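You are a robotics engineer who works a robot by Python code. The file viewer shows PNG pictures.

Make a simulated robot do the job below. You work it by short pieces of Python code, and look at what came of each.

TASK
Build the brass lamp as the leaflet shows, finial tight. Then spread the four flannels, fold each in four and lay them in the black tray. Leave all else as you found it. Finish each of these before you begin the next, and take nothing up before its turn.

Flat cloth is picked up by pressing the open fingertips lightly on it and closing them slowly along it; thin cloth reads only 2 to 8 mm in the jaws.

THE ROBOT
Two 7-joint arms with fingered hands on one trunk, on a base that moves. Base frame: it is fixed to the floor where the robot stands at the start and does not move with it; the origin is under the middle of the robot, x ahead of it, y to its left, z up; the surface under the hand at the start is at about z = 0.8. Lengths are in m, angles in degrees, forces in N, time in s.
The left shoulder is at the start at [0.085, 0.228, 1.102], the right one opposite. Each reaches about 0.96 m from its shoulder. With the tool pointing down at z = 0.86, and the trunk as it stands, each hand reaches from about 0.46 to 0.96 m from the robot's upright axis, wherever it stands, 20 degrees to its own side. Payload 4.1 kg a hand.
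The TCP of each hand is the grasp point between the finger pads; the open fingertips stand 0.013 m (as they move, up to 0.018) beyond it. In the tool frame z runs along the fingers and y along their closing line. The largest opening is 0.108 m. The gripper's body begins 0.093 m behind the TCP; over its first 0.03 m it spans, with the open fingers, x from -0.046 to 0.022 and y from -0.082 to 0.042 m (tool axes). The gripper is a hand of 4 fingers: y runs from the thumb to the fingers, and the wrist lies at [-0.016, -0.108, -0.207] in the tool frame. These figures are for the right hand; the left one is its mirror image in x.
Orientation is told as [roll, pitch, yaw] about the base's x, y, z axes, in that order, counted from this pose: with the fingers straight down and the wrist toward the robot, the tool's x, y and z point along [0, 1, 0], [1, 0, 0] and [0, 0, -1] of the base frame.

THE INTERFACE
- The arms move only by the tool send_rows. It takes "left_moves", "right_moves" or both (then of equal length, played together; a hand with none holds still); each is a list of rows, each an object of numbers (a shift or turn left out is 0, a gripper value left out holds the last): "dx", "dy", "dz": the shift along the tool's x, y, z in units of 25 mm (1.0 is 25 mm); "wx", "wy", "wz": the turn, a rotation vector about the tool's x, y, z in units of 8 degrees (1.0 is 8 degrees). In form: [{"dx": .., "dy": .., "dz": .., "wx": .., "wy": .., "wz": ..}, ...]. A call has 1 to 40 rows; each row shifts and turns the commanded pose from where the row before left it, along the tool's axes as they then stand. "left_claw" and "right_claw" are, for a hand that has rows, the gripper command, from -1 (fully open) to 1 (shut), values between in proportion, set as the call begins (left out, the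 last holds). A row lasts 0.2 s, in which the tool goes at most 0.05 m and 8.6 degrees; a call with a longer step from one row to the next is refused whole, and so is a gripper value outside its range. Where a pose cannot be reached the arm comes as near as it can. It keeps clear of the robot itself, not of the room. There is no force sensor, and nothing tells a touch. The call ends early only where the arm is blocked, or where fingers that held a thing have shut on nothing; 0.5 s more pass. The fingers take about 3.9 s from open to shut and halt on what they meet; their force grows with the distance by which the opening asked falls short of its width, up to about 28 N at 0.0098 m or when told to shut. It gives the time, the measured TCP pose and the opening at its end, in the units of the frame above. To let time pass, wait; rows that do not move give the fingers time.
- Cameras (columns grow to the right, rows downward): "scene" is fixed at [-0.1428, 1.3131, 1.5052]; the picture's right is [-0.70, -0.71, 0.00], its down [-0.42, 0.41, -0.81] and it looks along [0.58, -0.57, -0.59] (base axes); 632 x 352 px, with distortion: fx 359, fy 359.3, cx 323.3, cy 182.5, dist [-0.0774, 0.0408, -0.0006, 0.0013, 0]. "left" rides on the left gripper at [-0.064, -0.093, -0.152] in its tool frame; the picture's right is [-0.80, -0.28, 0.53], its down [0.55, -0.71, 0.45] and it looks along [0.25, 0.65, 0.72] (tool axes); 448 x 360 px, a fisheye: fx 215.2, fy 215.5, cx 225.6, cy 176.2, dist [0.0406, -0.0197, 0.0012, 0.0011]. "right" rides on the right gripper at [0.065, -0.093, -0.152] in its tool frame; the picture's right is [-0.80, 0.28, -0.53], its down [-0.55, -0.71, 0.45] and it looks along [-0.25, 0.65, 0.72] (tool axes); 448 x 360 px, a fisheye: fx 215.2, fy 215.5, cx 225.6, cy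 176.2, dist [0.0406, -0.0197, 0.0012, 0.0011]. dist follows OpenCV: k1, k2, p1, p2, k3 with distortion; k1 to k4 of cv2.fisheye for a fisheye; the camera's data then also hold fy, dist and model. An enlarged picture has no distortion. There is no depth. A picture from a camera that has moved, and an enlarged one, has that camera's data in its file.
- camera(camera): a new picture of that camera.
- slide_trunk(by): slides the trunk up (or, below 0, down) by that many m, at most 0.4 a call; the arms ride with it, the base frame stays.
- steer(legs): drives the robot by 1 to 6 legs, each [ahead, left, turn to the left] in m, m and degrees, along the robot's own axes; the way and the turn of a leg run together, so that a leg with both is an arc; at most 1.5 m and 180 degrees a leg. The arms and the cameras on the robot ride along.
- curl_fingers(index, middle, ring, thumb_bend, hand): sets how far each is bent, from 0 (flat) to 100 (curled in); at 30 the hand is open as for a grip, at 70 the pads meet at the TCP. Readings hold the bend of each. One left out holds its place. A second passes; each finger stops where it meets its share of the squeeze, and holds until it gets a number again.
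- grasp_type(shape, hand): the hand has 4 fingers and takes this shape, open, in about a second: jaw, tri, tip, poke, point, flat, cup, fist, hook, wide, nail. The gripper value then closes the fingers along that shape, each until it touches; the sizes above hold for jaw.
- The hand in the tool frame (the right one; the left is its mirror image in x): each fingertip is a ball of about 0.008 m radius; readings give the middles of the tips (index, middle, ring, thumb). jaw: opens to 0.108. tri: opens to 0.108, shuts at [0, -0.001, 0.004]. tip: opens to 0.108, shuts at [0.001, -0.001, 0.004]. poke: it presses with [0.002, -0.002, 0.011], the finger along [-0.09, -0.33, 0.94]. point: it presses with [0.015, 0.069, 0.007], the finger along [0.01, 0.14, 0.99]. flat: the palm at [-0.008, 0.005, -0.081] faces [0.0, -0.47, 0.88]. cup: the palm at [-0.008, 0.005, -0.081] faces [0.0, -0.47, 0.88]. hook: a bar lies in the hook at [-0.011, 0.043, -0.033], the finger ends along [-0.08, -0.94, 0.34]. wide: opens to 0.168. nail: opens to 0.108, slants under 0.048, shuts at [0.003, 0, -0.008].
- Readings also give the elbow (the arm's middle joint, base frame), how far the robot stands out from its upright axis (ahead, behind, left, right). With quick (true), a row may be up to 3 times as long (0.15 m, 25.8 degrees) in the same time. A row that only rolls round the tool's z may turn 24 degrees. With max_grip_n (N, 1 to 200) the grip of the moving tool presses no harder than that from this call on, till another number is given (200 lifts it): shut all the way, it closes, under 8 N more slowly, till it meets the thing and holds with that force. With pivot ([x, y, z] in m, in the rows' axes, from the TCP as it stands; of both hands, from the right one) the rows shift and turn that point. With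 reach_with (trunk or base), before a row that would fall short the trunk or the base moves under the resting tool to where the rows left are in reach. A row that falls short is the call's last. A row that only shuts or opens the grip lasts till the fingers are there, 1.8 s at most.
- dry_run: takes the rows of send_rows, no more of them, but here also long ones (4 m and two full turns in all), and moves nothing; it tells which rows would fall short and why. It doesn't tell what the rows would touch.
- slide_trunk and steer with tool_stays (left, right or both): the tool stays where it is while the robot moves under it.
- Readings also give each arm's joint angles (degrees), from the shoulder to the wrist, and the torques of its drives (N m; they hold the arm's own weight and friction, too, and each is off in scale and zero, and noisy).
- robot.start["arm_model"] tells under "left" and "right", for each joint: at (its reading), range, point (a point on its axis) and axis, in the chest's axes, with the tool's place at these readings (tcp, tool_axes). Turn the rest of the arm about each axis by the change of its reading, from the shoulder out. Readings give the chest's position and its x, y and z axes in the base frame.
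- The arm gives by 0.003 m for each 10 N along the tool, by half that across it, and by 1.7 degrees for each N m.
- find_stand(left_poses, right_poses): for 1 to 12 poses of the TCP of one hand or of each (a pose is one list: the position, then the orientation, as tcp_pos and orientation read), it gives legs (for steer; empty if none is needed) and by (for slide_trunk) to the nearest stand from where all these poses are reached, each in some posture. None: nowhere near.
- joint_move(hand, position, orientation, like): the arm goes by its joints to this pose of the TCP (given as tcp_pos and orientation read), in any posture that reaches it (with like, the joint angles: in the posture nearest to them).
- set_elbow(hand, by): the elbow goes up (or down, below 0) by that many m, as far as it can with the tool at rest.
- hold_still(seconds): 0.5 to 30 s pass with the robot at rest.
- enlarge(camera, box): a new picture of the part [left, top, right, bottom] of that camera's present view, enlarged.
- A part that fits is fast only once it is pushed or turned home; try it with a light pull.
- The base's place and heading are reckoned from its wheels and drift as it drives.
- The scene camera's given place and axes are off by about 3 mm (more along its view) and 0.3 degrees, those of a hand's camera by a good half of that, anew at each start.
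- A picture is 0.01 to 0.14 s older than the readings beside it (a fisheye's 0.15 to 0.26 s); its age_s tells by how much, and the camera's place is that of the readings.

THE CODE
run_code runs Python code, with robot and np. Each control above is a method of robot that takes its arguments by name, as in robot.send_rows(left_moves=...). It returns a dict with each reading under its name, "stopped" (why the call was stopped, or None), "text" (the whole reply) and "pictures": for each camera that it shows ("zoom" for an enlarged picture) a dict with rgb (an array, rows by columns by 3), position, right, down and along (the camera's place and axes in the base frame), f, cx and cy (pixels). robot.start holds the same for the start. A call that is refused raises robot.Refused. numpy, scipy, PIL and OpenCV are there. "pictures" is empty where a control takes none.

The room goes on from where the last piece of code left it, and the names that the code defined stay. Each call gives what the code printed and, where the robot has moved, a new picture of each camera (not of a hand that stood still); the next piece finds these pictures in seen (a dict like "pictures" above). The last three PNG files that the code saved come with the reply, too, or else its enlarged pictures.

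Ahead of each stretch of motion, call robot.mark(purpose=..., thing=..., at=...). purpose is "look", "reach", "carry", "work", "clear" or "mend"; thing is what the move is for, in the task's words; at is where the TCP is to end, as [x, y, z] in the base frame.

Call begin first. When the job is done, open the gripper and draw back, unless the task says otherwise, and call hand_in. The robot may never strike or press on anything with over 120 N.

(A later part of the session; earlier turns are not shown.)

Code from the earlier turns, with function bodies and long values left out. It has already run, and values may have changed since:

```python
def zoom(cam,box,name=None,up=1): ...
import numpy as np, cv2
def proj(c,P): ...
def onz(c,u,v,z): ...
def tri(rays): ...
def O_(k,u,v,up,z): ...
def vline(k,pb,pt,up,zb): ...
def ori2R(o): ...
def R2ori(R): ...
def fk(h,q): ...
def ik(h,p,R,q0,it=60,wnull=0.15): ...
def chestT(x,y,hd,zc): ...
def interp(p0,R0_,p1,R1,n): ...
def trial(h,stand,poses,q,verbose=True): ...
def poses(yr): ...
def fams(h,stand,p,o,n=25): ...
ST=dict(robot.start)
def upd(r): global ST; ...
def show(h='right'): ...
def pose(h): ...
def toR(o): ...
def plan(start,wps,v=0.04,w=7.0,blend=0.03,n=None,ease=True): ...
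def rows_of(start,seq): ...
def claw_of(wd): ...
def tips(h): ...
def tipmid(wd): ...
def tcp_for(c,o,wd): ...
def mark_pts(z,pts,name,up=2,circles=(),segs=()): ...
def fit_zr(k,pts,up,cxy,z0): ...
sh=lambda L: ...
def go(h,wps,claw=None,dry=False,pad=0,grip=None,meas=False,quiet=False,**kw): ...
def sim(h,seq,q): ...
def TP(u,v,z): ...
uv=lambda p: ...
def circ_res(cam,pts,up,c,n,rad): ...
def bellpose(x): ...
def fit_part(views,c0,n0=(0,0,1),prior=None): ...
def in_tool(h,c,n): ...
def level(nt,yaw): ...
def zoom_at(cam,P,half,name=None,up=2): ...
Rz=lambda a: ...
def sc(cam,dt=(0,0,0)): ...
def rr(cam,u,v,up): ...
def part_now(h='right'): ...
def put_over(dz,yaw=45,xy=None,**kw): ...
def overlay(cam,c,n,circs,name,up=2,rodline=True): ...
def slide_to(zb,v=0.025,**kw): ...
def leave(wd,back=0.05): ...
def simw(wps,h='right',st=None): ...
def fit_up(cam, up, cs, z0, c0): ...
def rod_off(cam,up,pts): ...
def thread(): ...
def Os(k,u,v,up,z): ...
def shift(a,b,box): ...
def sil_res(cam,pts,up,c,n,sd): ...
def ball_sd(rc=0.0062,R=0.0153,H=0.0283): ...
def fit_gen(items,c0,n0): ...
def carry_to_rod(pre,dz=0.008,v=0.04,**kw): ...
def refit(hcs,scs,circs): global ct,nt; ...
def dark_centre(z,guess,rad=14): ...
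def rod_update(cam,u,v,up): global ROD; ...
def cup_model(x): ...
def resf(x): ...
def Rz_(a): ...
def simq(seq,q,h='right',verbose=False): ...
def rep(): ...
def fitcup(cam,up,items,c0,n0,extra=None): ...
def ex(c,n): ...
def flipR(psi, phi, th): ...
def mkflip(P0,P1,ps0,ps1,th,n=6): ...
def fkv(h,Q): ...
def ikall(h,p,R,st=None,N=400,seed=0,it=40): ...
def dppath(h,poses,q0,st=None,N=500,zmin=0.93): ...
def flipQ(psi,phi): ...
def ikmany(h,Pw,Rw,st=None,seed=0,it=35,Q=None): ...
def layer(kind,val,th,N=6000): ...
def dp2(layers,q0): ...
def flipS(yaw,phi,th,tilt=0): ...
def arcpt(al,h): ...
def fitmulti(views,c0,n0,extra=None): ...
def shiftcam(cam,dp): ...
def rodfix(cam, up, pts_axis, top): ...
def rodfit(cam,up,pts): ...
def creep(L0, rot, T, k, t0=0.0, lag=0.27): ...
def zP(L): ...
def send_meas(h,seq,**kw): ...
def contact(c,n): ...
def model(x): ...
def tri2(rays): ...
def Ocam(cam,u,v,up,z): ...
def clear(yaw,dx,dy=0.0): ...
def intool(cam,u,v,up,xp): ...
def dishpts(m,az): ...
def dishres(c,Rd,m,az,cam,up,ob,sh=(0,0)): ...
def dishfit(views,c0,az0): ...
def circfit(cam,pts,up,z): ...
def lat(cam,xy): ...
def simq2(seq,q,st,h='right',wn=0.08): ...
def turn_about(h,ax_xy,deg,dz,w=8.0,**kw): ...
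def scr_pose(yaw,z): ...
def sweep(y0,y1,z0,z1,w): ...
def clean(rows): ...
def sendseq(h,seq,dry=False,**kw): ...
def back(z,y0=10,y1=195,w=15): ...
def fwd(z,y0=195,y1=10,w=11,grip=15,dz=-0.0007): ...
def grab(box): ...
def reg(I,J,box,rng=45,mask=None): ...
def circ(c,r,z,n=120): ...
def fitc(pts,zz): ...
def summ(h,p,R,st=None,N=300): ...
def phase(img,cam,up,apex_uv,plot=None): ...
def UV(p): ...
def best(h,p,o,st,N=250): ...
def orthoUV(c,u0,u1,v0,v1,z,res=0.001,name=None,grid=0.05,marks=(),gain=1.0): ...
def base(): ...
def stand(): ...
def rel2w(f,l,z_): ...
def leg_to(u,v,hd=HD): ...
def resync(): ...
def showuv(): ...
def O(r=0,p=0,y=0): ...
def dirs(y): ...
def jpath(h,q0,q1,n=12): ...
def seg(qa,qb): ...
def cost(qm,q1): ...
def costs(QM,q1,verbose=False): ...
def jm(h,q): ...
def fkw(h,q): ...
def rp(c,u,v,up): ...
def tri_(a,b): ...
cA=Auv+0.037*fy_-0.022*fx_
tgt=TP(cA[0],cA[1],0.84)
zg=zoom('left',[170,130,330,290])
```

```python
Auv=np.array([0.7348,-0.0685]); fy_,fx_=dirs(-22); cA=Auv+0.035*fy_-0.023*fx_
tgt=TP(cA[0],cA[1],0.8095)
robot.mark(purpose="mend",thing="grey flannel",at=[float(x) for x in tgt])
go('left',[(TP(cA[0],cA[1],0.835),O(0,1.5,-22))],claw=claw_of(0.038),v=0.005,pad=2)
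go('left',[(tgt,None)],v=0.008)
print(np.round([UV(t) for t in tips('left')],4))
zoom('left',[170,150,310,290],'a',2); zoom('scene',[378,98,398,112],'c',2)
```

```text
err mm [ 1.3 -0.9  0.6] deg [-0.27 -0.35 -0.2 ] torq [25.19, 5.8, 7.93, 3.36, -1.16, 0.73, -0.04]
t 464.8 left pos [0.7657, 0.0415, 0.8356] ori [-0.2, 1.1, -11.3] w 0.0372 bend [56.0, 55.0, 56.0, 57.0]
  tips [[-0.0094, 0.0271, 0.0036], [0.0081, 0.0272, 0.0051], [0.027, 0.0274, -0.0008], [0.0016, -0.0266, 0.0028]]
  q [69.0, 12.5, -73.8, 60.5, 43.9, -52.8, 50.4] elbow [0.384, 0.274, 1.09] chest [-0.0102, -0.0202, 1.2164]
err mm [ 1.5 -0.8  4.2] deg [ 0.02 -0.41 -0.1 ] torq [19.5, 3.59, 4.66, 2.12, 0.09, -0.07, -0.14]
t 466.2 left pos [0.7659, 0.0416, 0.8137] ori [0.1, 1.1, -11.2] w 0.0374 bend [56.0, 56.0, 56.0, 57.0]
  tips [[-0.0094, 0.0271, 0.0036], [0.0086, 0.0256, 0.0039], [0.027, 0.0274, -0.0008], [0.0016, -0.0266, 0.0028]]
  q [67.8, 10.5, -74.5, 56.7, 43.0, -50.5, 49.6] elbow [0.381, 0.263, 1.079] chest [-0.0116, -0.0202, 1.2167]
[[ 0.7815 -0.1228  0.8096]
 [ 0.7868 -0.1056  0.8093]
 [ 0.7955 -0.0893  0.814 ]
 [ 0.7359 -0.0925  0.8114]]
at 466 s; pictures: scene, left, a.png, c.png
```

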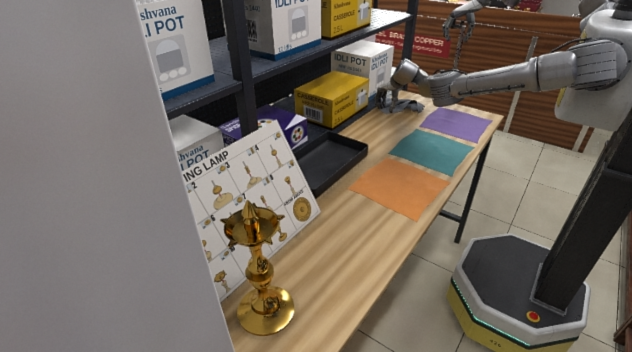

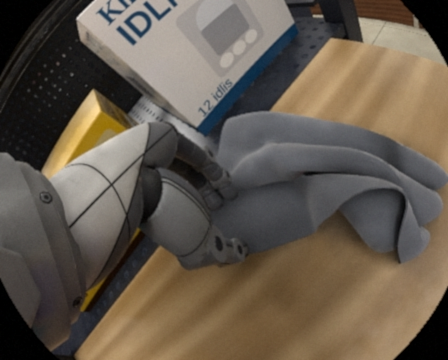

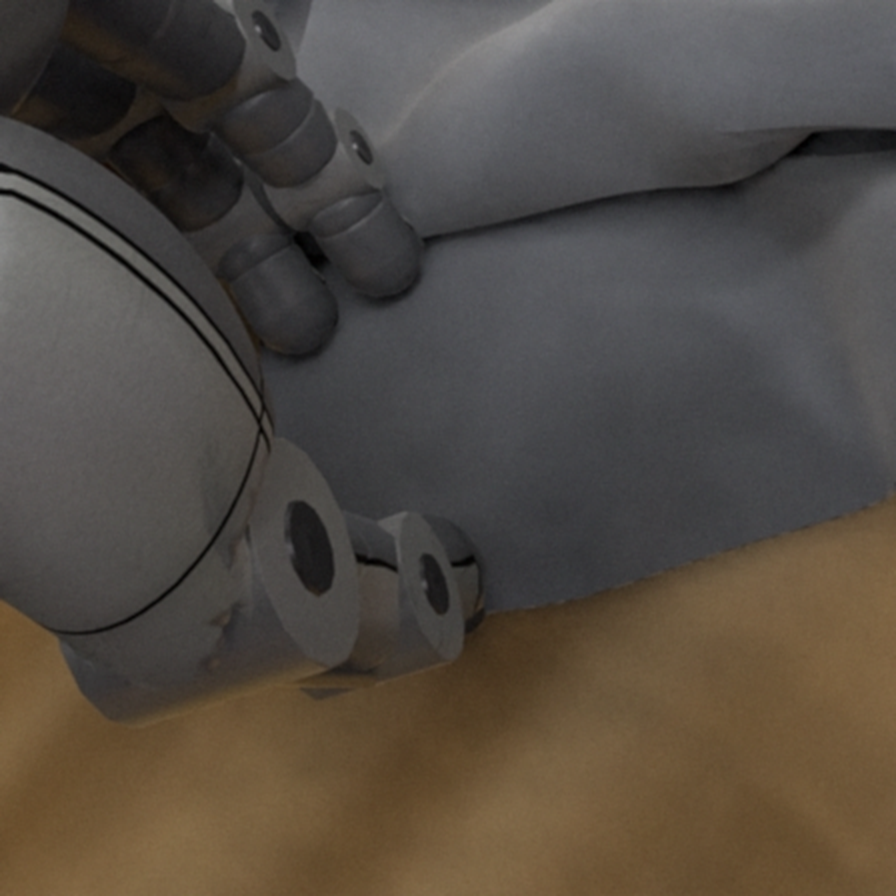

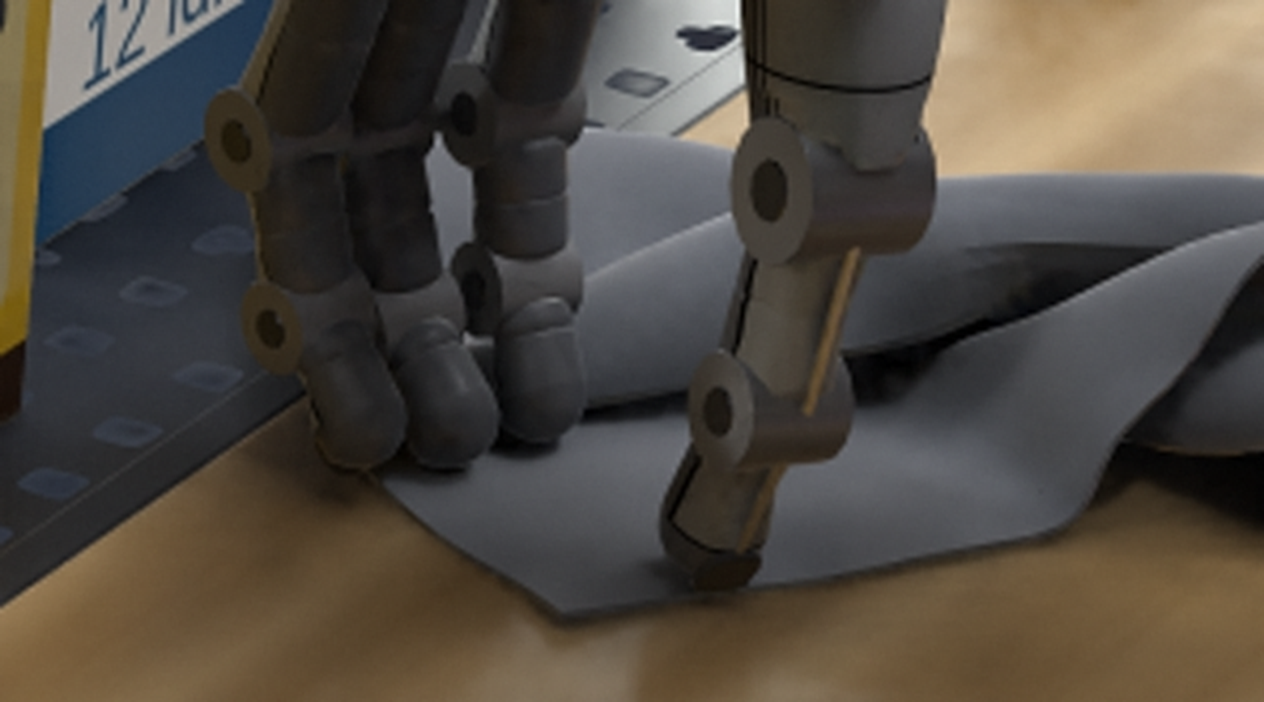

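```python
robot.mark(purpose="mend",thing="grey flannel",at=[float(x) for x in tgt])
go('left',[(tgt+[0,0,0.0003],O(0,0.2,-22))],v=0.008)
print(np.round([UV(t) for t in tips('left')],4))
r=upd(robot.send_rows(left_moves=[{}]*6,left_claw=1)); show('left'); print(ST['left_joint torques'])
print(np.round([UV(t) for t in tips('left')],4))
zoom('left',[170,150,310,290],'a',2); zoom('scene',[378,98,398,112],'c',2)
```

```text
err mm [ 1.2 -0.7  3.8] deg [ 0.06 -0.22 -0.1 ] torq [21.61, 3.62, 5.79, 2.48, -0.36, 0.35, -0.11]
t 466.8 left pos [0.7656, 0.0417, 0.8136] ori [0.1, 0.0, -11.2] w 0.0378 bend [56.0, 56.0, 56.0, 56.0]
  tips [[-0.008, 0.0261, 0.0041], [0.0086, 0.0256, 0.0039], [0.027, 0.0274, -0.0008], [0.0016, -0.0266, 0.0028]]
  q [67.1, 11.2, -74.5, 58.1, 41.0, -50.1, 51.1] elbow [0.379, 0.268, 1.076] chest [-0.0113, -0.0203, 1.2165]
[[ 0.7808 -0.121   0.8095]
 [ 0.7866 -0.1055  0.8097]
 [ 0.7952 -0.0891  0.8144]
 [ 0.7356 -0.0923  0.8108]]
t 470.5 left pos [0.7654, 0.0411, 0.8134] ori [-0.1, -0.1, -11.3] w 0.0 bend [70.0, 72.0, 72.0, 70.0]
  tips [[-0.0101, 0.0011, 0.0031], [0.0088, -0.0022, 0.0028], [0.0278, 0.0, 0.0008], [-0.0022, -0.0018, 0.0027]]
  q [67.0, 11.2, -74.4, 58.2, 41.0, -49.9, 51.1] elbow [0.379, 0.268, 1.075] chest [-0.0113, -0.0204, 1.2165]
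[21.66, 4.86, 6.31, 1.4, -0.61, 0.21, -0.17]
[[ 0.7566 -0.1141  0.8103]
 [ 0.7607 -0.0954  0.8106]
 [ 0.7699 -0.0786  0.8126]
 [ 0.7569 -0.1057  0.8107]]
at 470 s; pictures: scene, left, a.png, c.png
```

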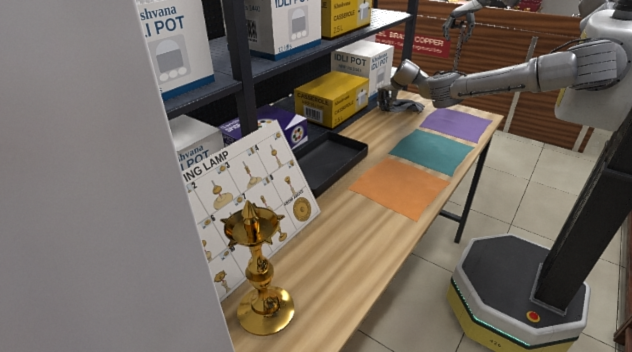

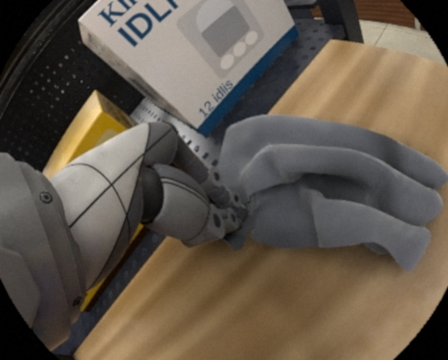

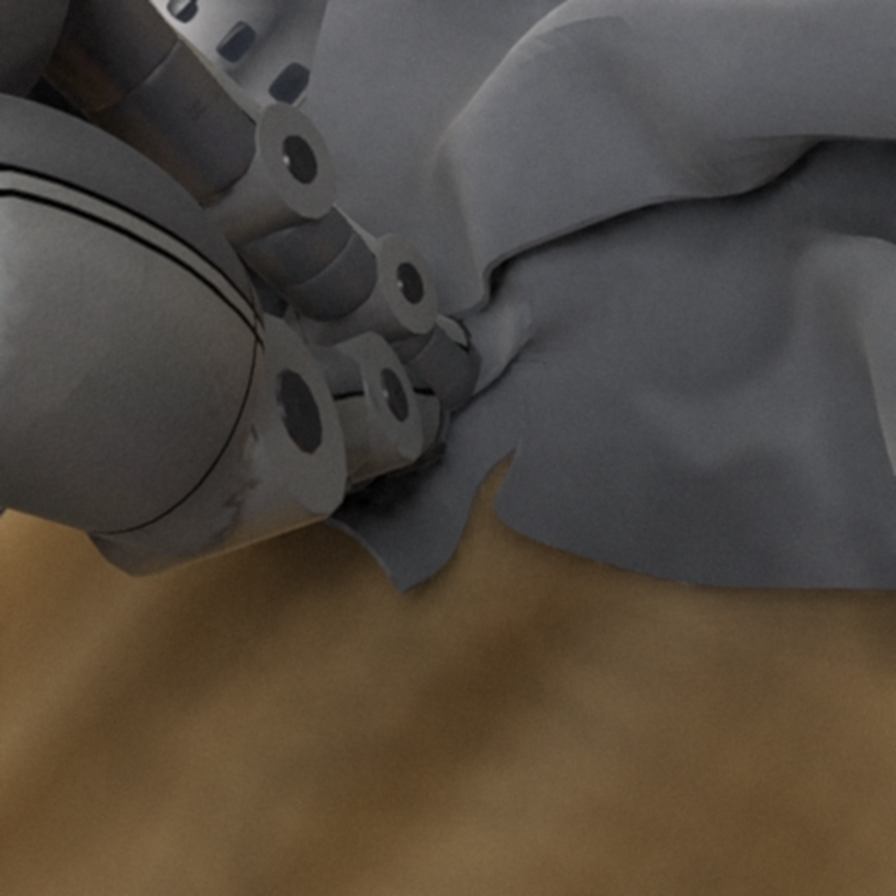

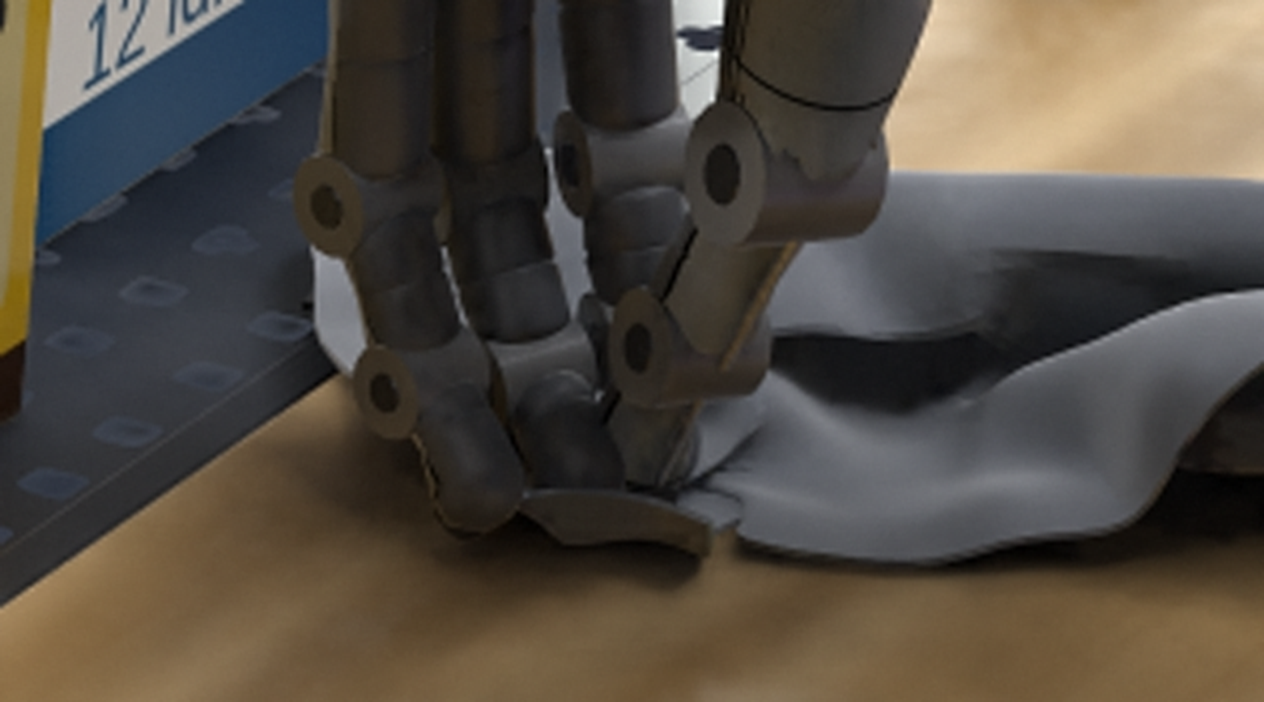

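```python
tgt=TP(cA[0]-0.005,cA[1]+0.01,0.85)
robot.mark(purpose="carry",thing="grey flannel",at=[float(x) for x in tgt])
go('left',[(tgt,None)],v=0.012,pad=1)
zoom('left',[170,130,330,290],'a',2)
zoom('scene',[368,80,440,124],'c',2)
```

```text
err mm [ 1.2 -0.8  0.2] deg [ 0.06 -0.22 -0.1 ] torq [26.2, 5.36, 8.34, 2.9, -1.05, 0.65, -0.04]
t 472.2 left pos [0.7588, 0.0504, 0.8502] ori [0.1, 0.0, -11.2] w 0.0 bend [69.0, 72.0, 71.0, 70.0]
  tips [[-0.0088, 0.0056, 0.0051], [0.0113, 0.0014, 0.0032], [0.0274, 0.004, 0.0015], [-0.0022, -0.0018, 0.0027]]
  q [68.0, 15.4, -72.3, 66.4, 41.2, -55.3, 52.0] elbow [0.38, 0.295, 1.089] chest [-0.0102, -0.0202, 1.2164]
at 472 s; pictures: scene, left, a.png, c.png
```

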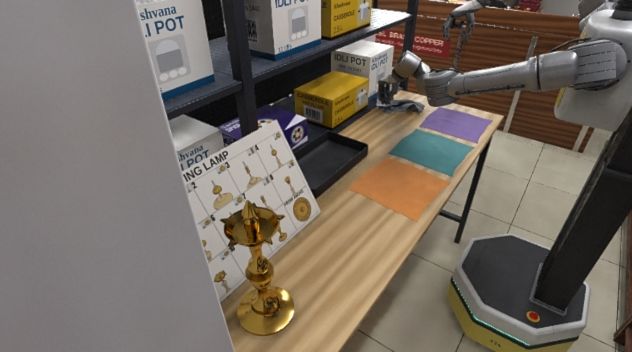

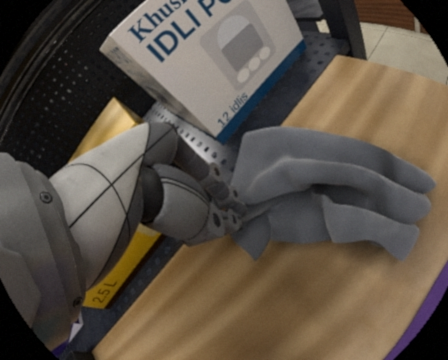

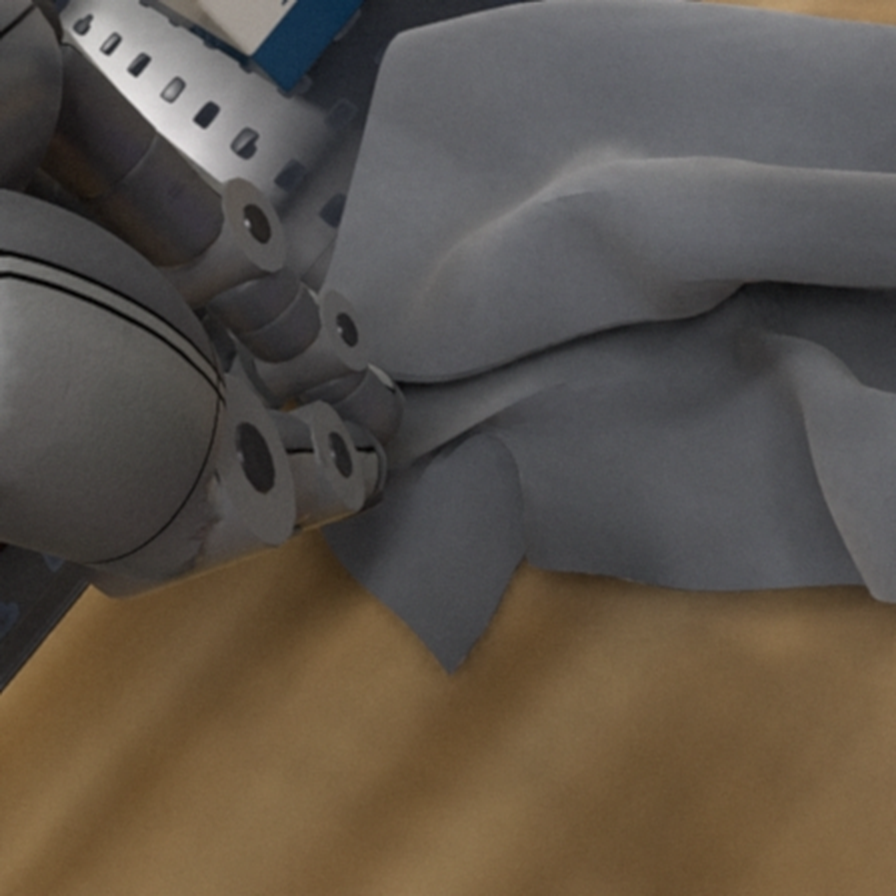

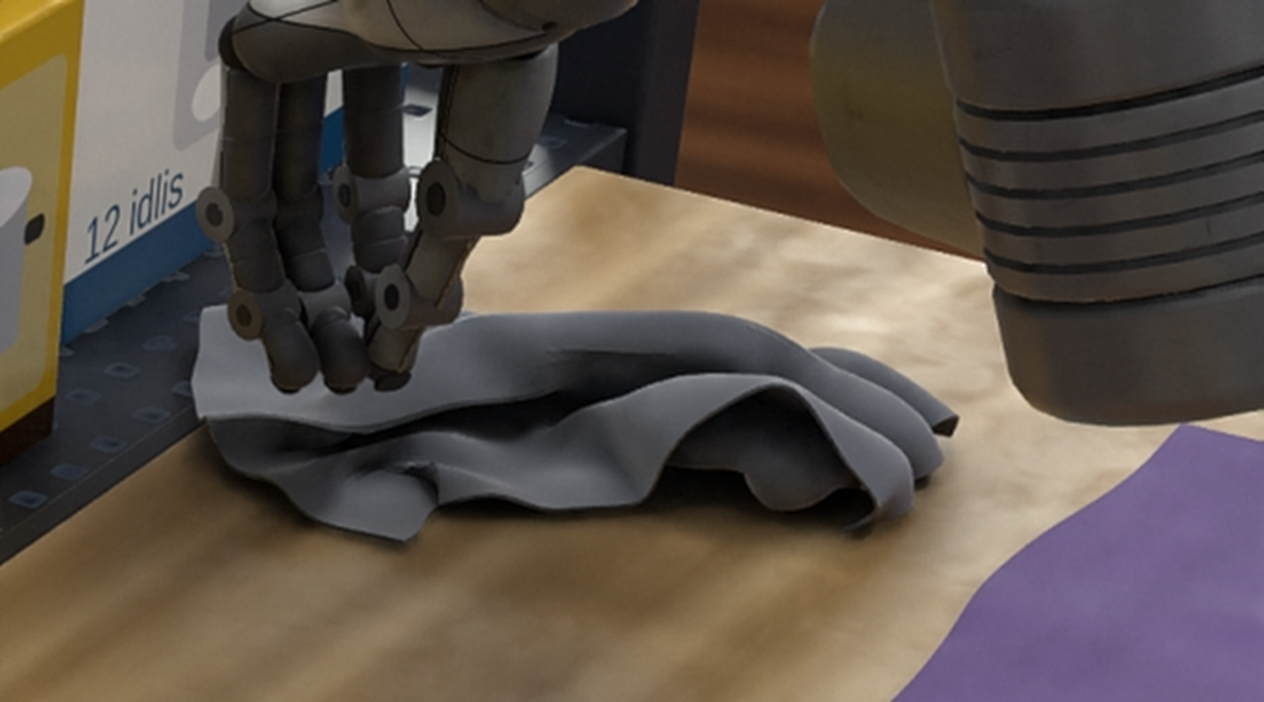

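```python
zl=zoom('left',[205,105,445,290]); zr=zoom('right',[125,140,235,245])
a=orthoUV(zl,0.58,0.90,-0.30,0.0,0.805,0.0005,None); 
orthoUV(zl,0.58,0.90,-0.30,0.0,0.805,0.0004,'a',0.02,gain=1.4); orthoUV(zr,0.58,0.90,-0.30,0.0,0.805,0.0004,'b',0.02,gain=1.4)
```

```text
at 472 s; pictures: a.png, b.png
```

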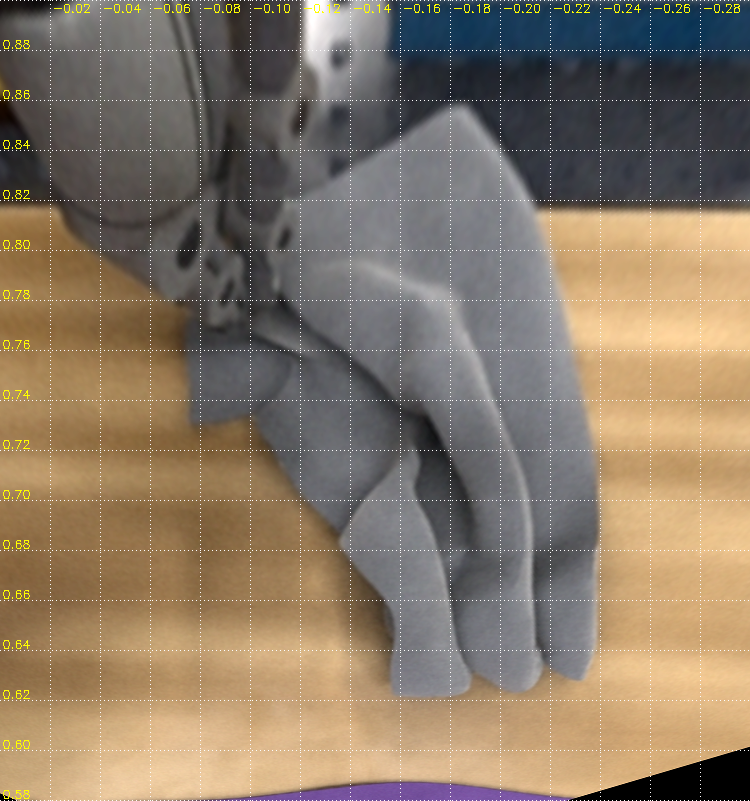

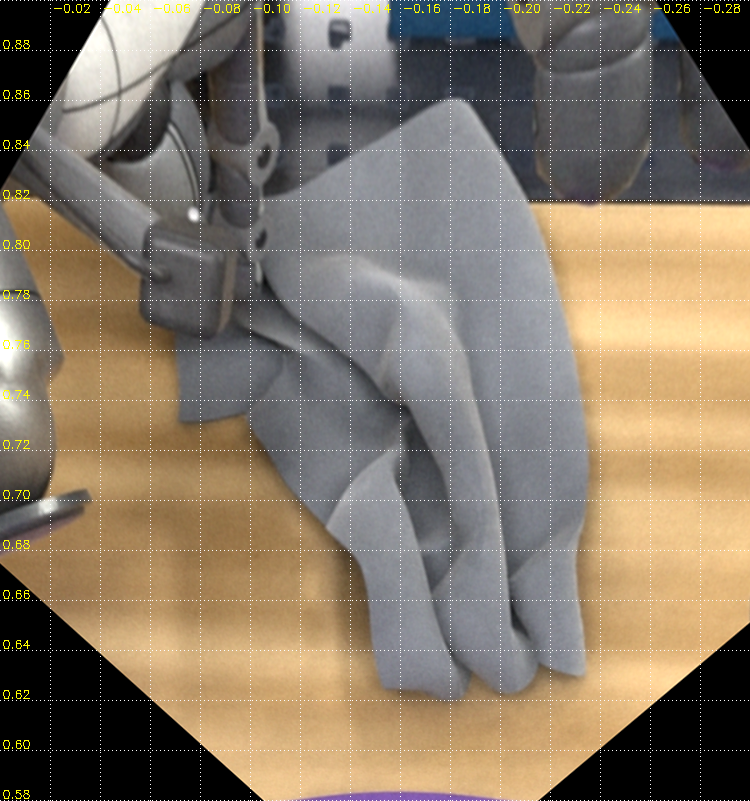

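```python
zp=0.811
robot.mark(purpose="work",thing="grey flannel",at=[float(x) for x in TP(0.783,0.03,zp)])
go('left',[(TP(0.747,-0.095,0.828),O(0,0,-8)),(TP(0.747,-0.095,zp),None)],v=0.012,blend=0.006,quiet=True)
go('left',[(TP(0.755,-0.04,zp),O(0,0,-22)),(TP(0.783,0.03,zp),O(0,0,-42))],v=0.014,blend=0.02)
def look_r(u0=0.55,u1=0.90,v0=-0.30,v1=0.15,res=0.0005,name='b',h='right',z_=0.803,gain=1.3):
    c=robot.camera(camera=h)['pictures'][h]
    P=np.array([TP(u,v,z_) for u in np.linspace(u0,u1,4) for v in np.linspace(v0,v1,4)]); q=proj(c,P)
    box=[int(max(0,q[:,0].min())),int(max(0,q[:,1].min())),int(min(448,q[:,0].max())),int(min(360,q[:,1].max()))]
    zz=robot.enlarge(camera=h,box=box)['pictures']['zoom']; orthoUV(zz,u0,u1,v0,v1,z_,res,name,0.05,gain=gain); return zz
look_r(); zoom('scene',[350,80,450,140],'c',2)
```

```text
err mm [ 0.8 -1.6  2.5] deg [-0.29 -0.11 -0.2 ] torq [21.4, 5.25, 6.54, 2.56, -0.7, 0.18, -0.19]
err mm [ 1.5 -0.9  2.4] deg [-0.12 -0.39 -0.1 ] torq [23.8, 7.9, 6.61, 0.76, -0.76, 0.13, -0.15]
t 476.7 left pos [0.7647, 0.1766, 0.8134] ori [0.1, -0.4, -31.2] w 0.0 bend [67.0, 74.0, 72.0, 70.0]
  tips [[-0.0108, 0.0048, 0.005], [0.0105, -0.0088, 0.0001], [0.0275, -0.0005, 0.0023], [-0.0033, 0.0009, 0.0028]]
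  q [66.9, 26.9, -74.8, 62.6, 69.3, -38.5, 10.6] elbow [0.364, 0.368, 1.104] chest [-0.011, -0.0198, 1.2166]
at 479 s; pictures: scene, left, b.png, c.png
```

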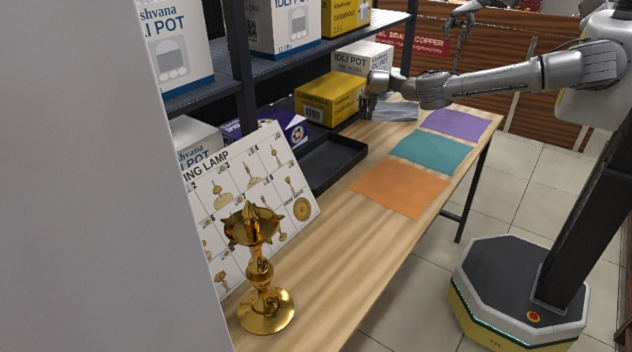

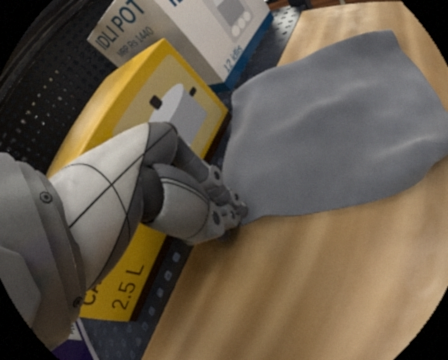

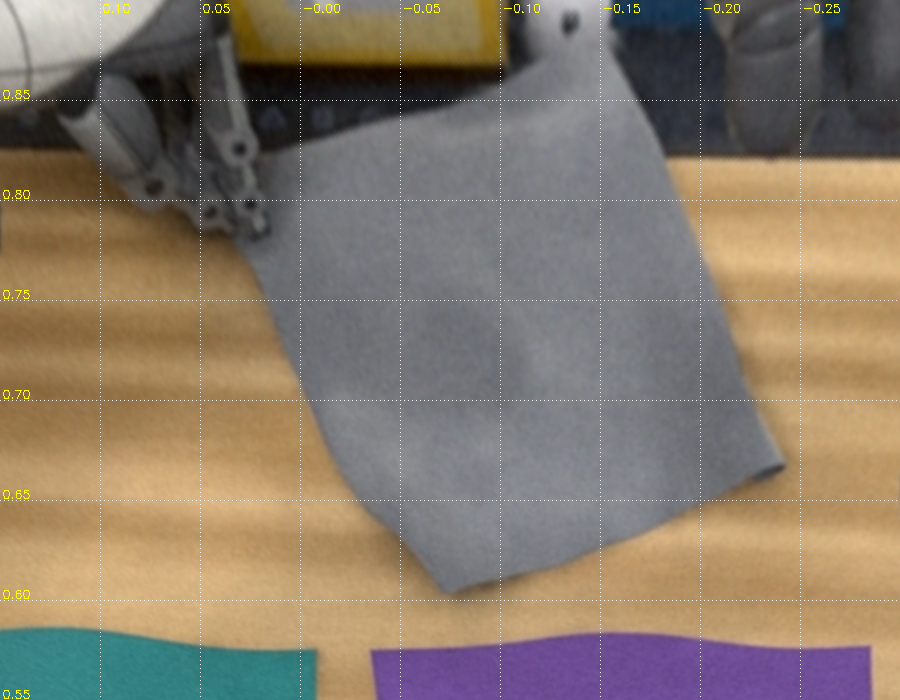

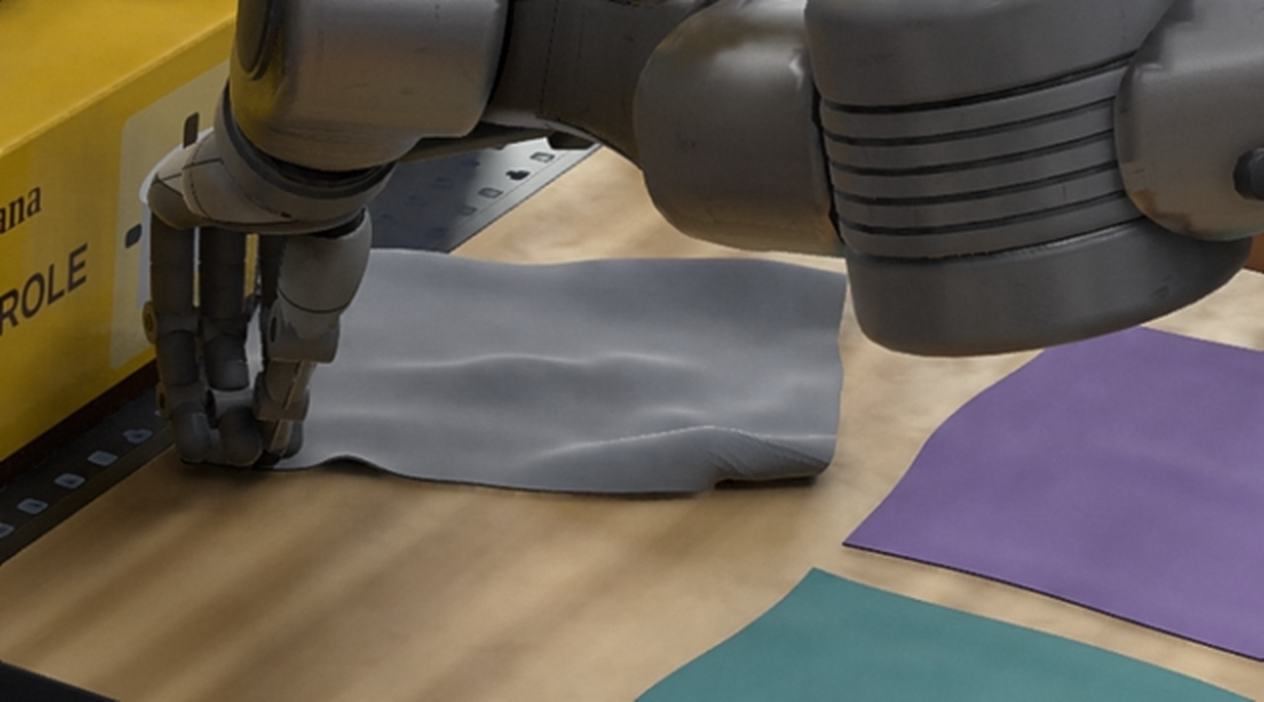

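```python
zoom('scene',[398,104,424,126],'c',2)
zoom('left',[360,10,448,215],'a',2)
cr=robot.camera(camera='right')['pictures']['right']; q=proj(cr,[TP(0.63,-0.06,0.805)])[0]; print(q)
zoom('right',[int(q[0]-28),int(q[1]-28),int(q[0]+28),int(q[1]+28)],'b',2)
```

```text
[124.8818 188.9971]
at 484 s; pictures: c.png, a.png, b.png
```

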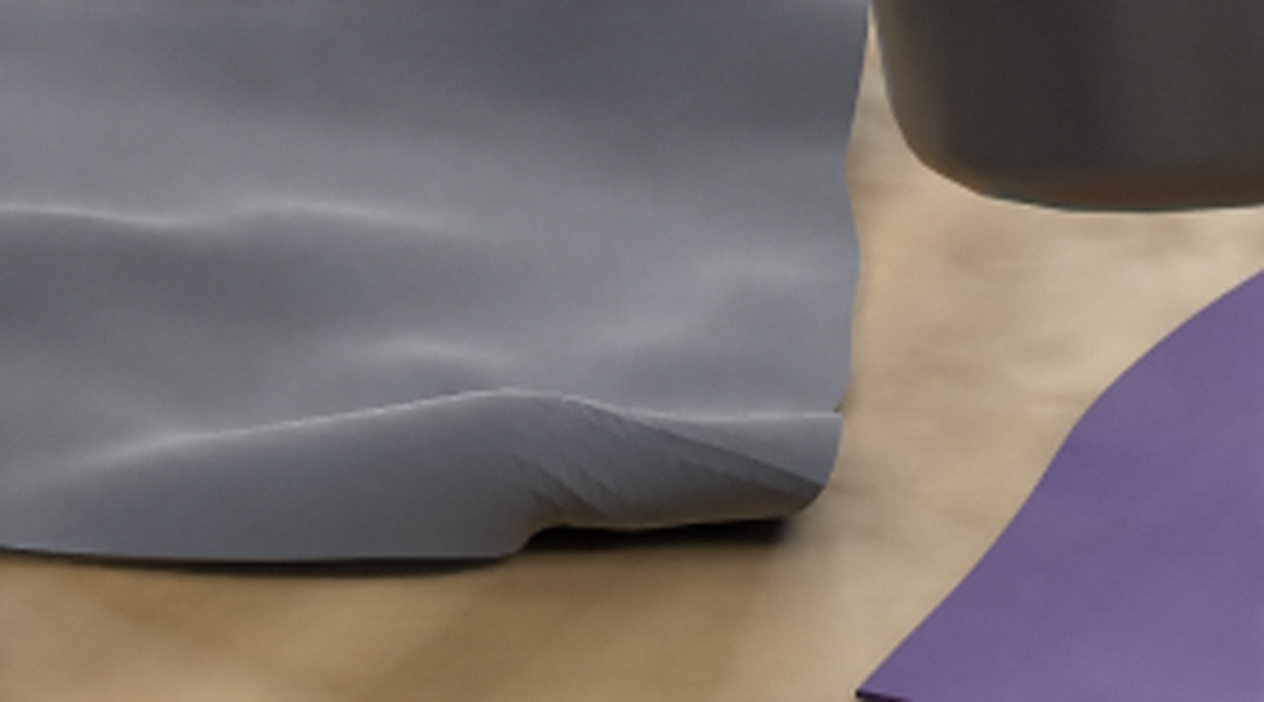

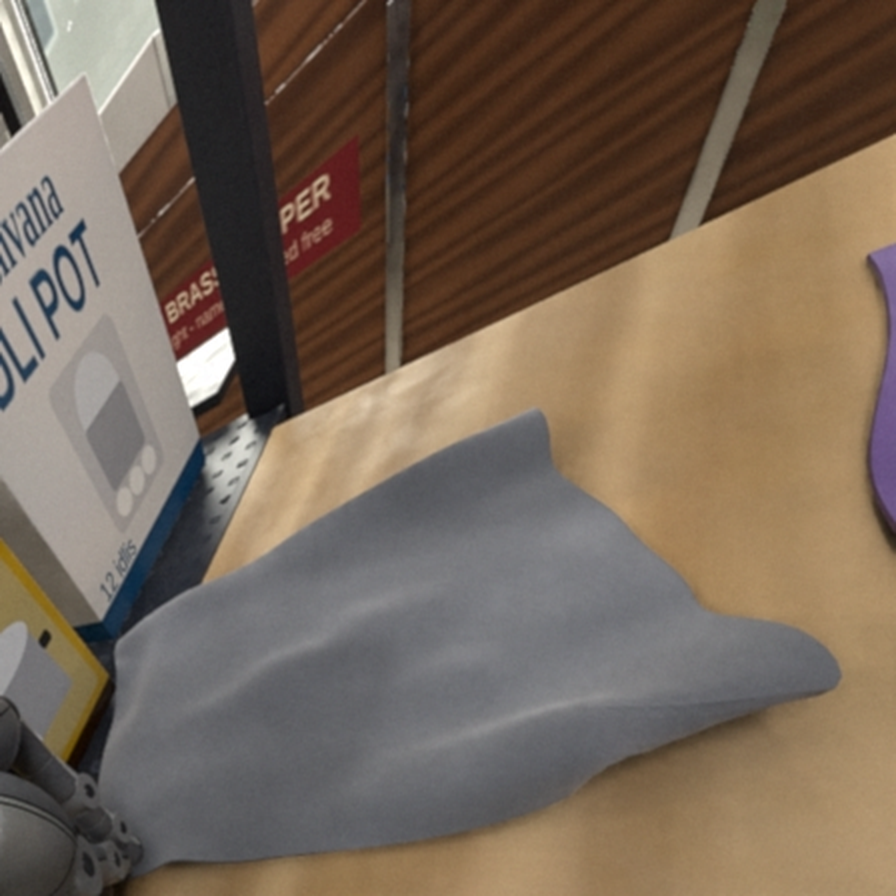

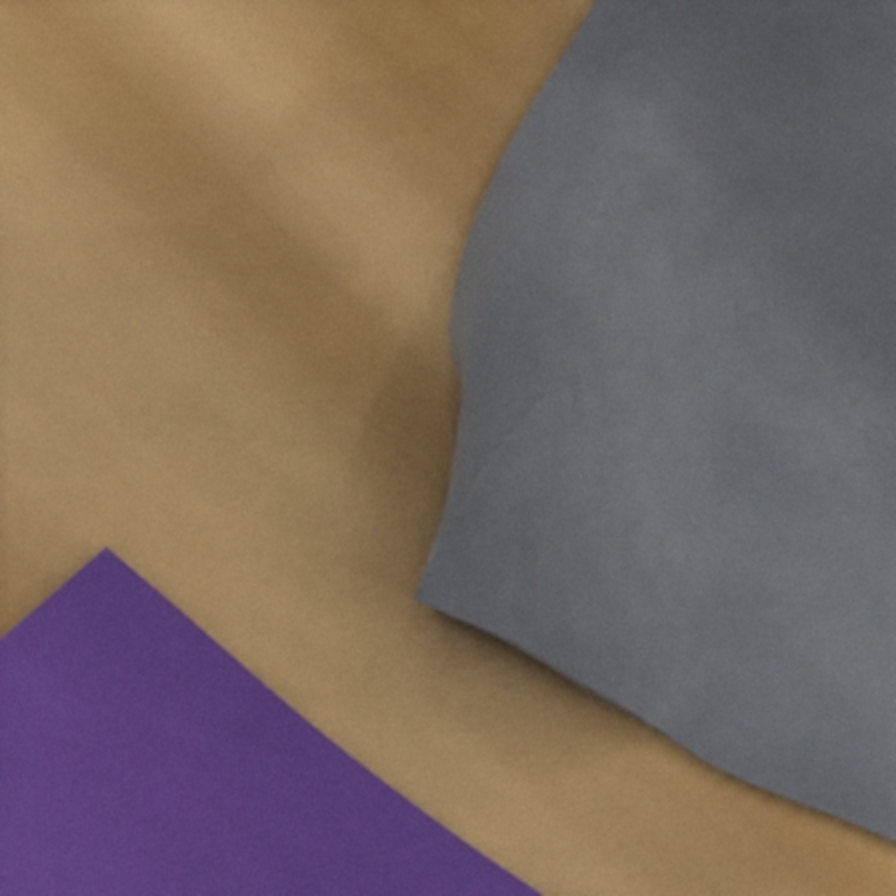

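```python
robot.mark(purpose="work",thing="grey flannel",at=[float(x) for x in TP(0.725,-0.158,zp)])
go('left',[(TP(0.780,0.027,0.84),None),(TP(0.685,-0.10,0.845),O(0,0,-25)),(TP(0.678,-0.106,zp),None)],v=0.025,blend=0.012,quiet=True)
go('left',[(TP(0.725,-0.158,zp),O(0,0,-20))],v=0.012)
zoom('scene',[375,90,445,135],'c',2); look_r(h='left',name='a',v1=0.1)
```

```text
err mm [ 0.4 -1.   1.5] deg [ 0.   0.  -0.2] torq [21.53, 5.06, 8.05, 3.73, -0.88, 0.52, -0.03]
err mm [ 0.4 -0.6  2.6] deg [ 0.08 -0.11 -0.2 ] torq [21.17, 2.94, 6.05, 2.63, -0.74, 0.54, -0.09]
t 488.9 left pos [0.7422, -0.0187, 0.8136] ori [0.1, -0.1, -9.3] w 0.0 bend [67.0, 75.0, 72.0, 71.0]
  tips [[-0.0107, 0.0053, 0.0047], [0.0104, -0.0088, -0.0006], [0.0269, -0.0005, 0.0014], [-0.0028, 0.0017, 0.0006]]
  q [67.5, 6.5, -76.2, 59.6, 36.2, -54.5, 59.9] elbow [0.379, 0.237, 1.071] chest [-0.0112, -0.0203, 1.2167]
at 491 s; pictures: scene, left, c.png, a.png
```

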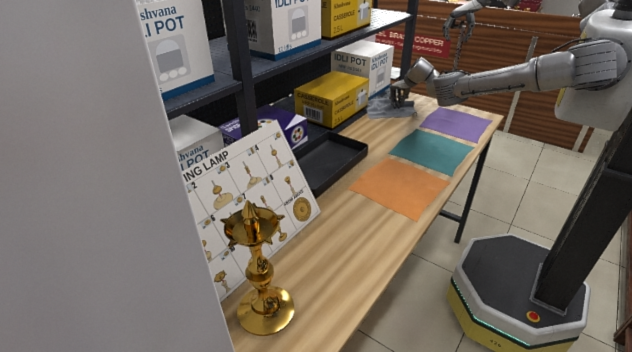

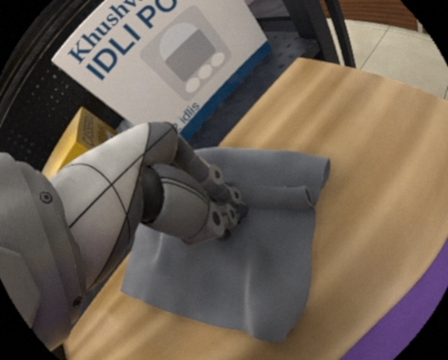

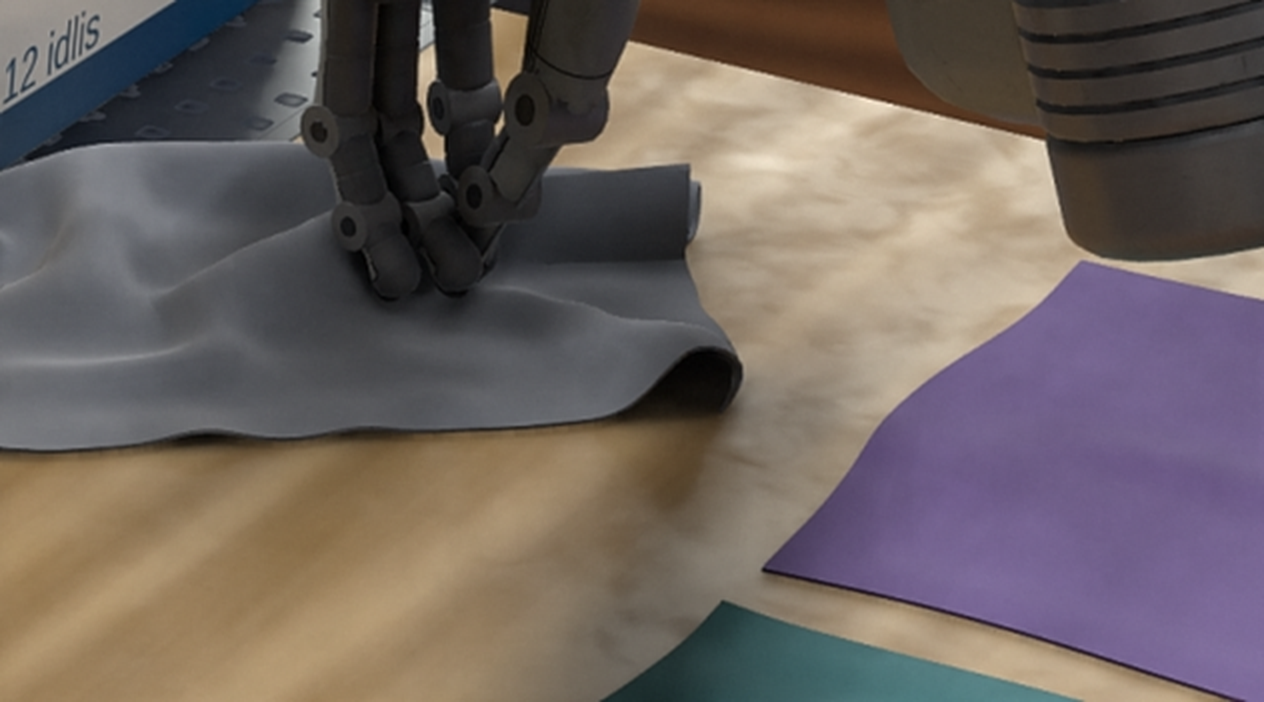

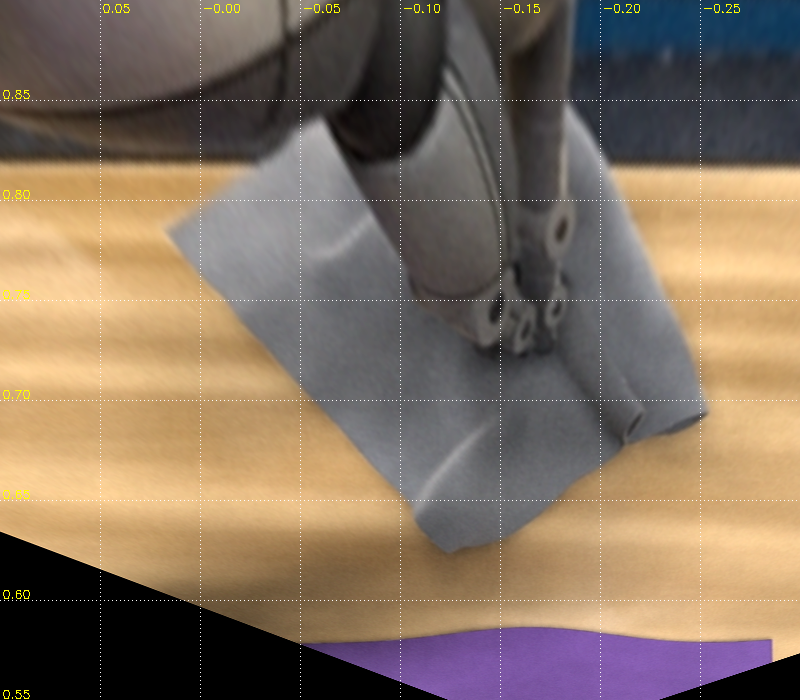

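```python
zoom('scene',[406,108,422,120],'c',2)
zoom('left',[225,265,325,358],'a',2)
cr=robot.camera(camera='right')['pictures']['right']; q=proj(cr,[TP(0.66,-0.16,0.805)])[0]; print(q)
zoom('right',[int(q[0]-38),int(q[1]-38),int(q[0]+38),int(q[1]+38)],'b',2)
```

```text
[161.9689 210.827 ]
at 496 s; pictures: c.png, a.png, b.png
```

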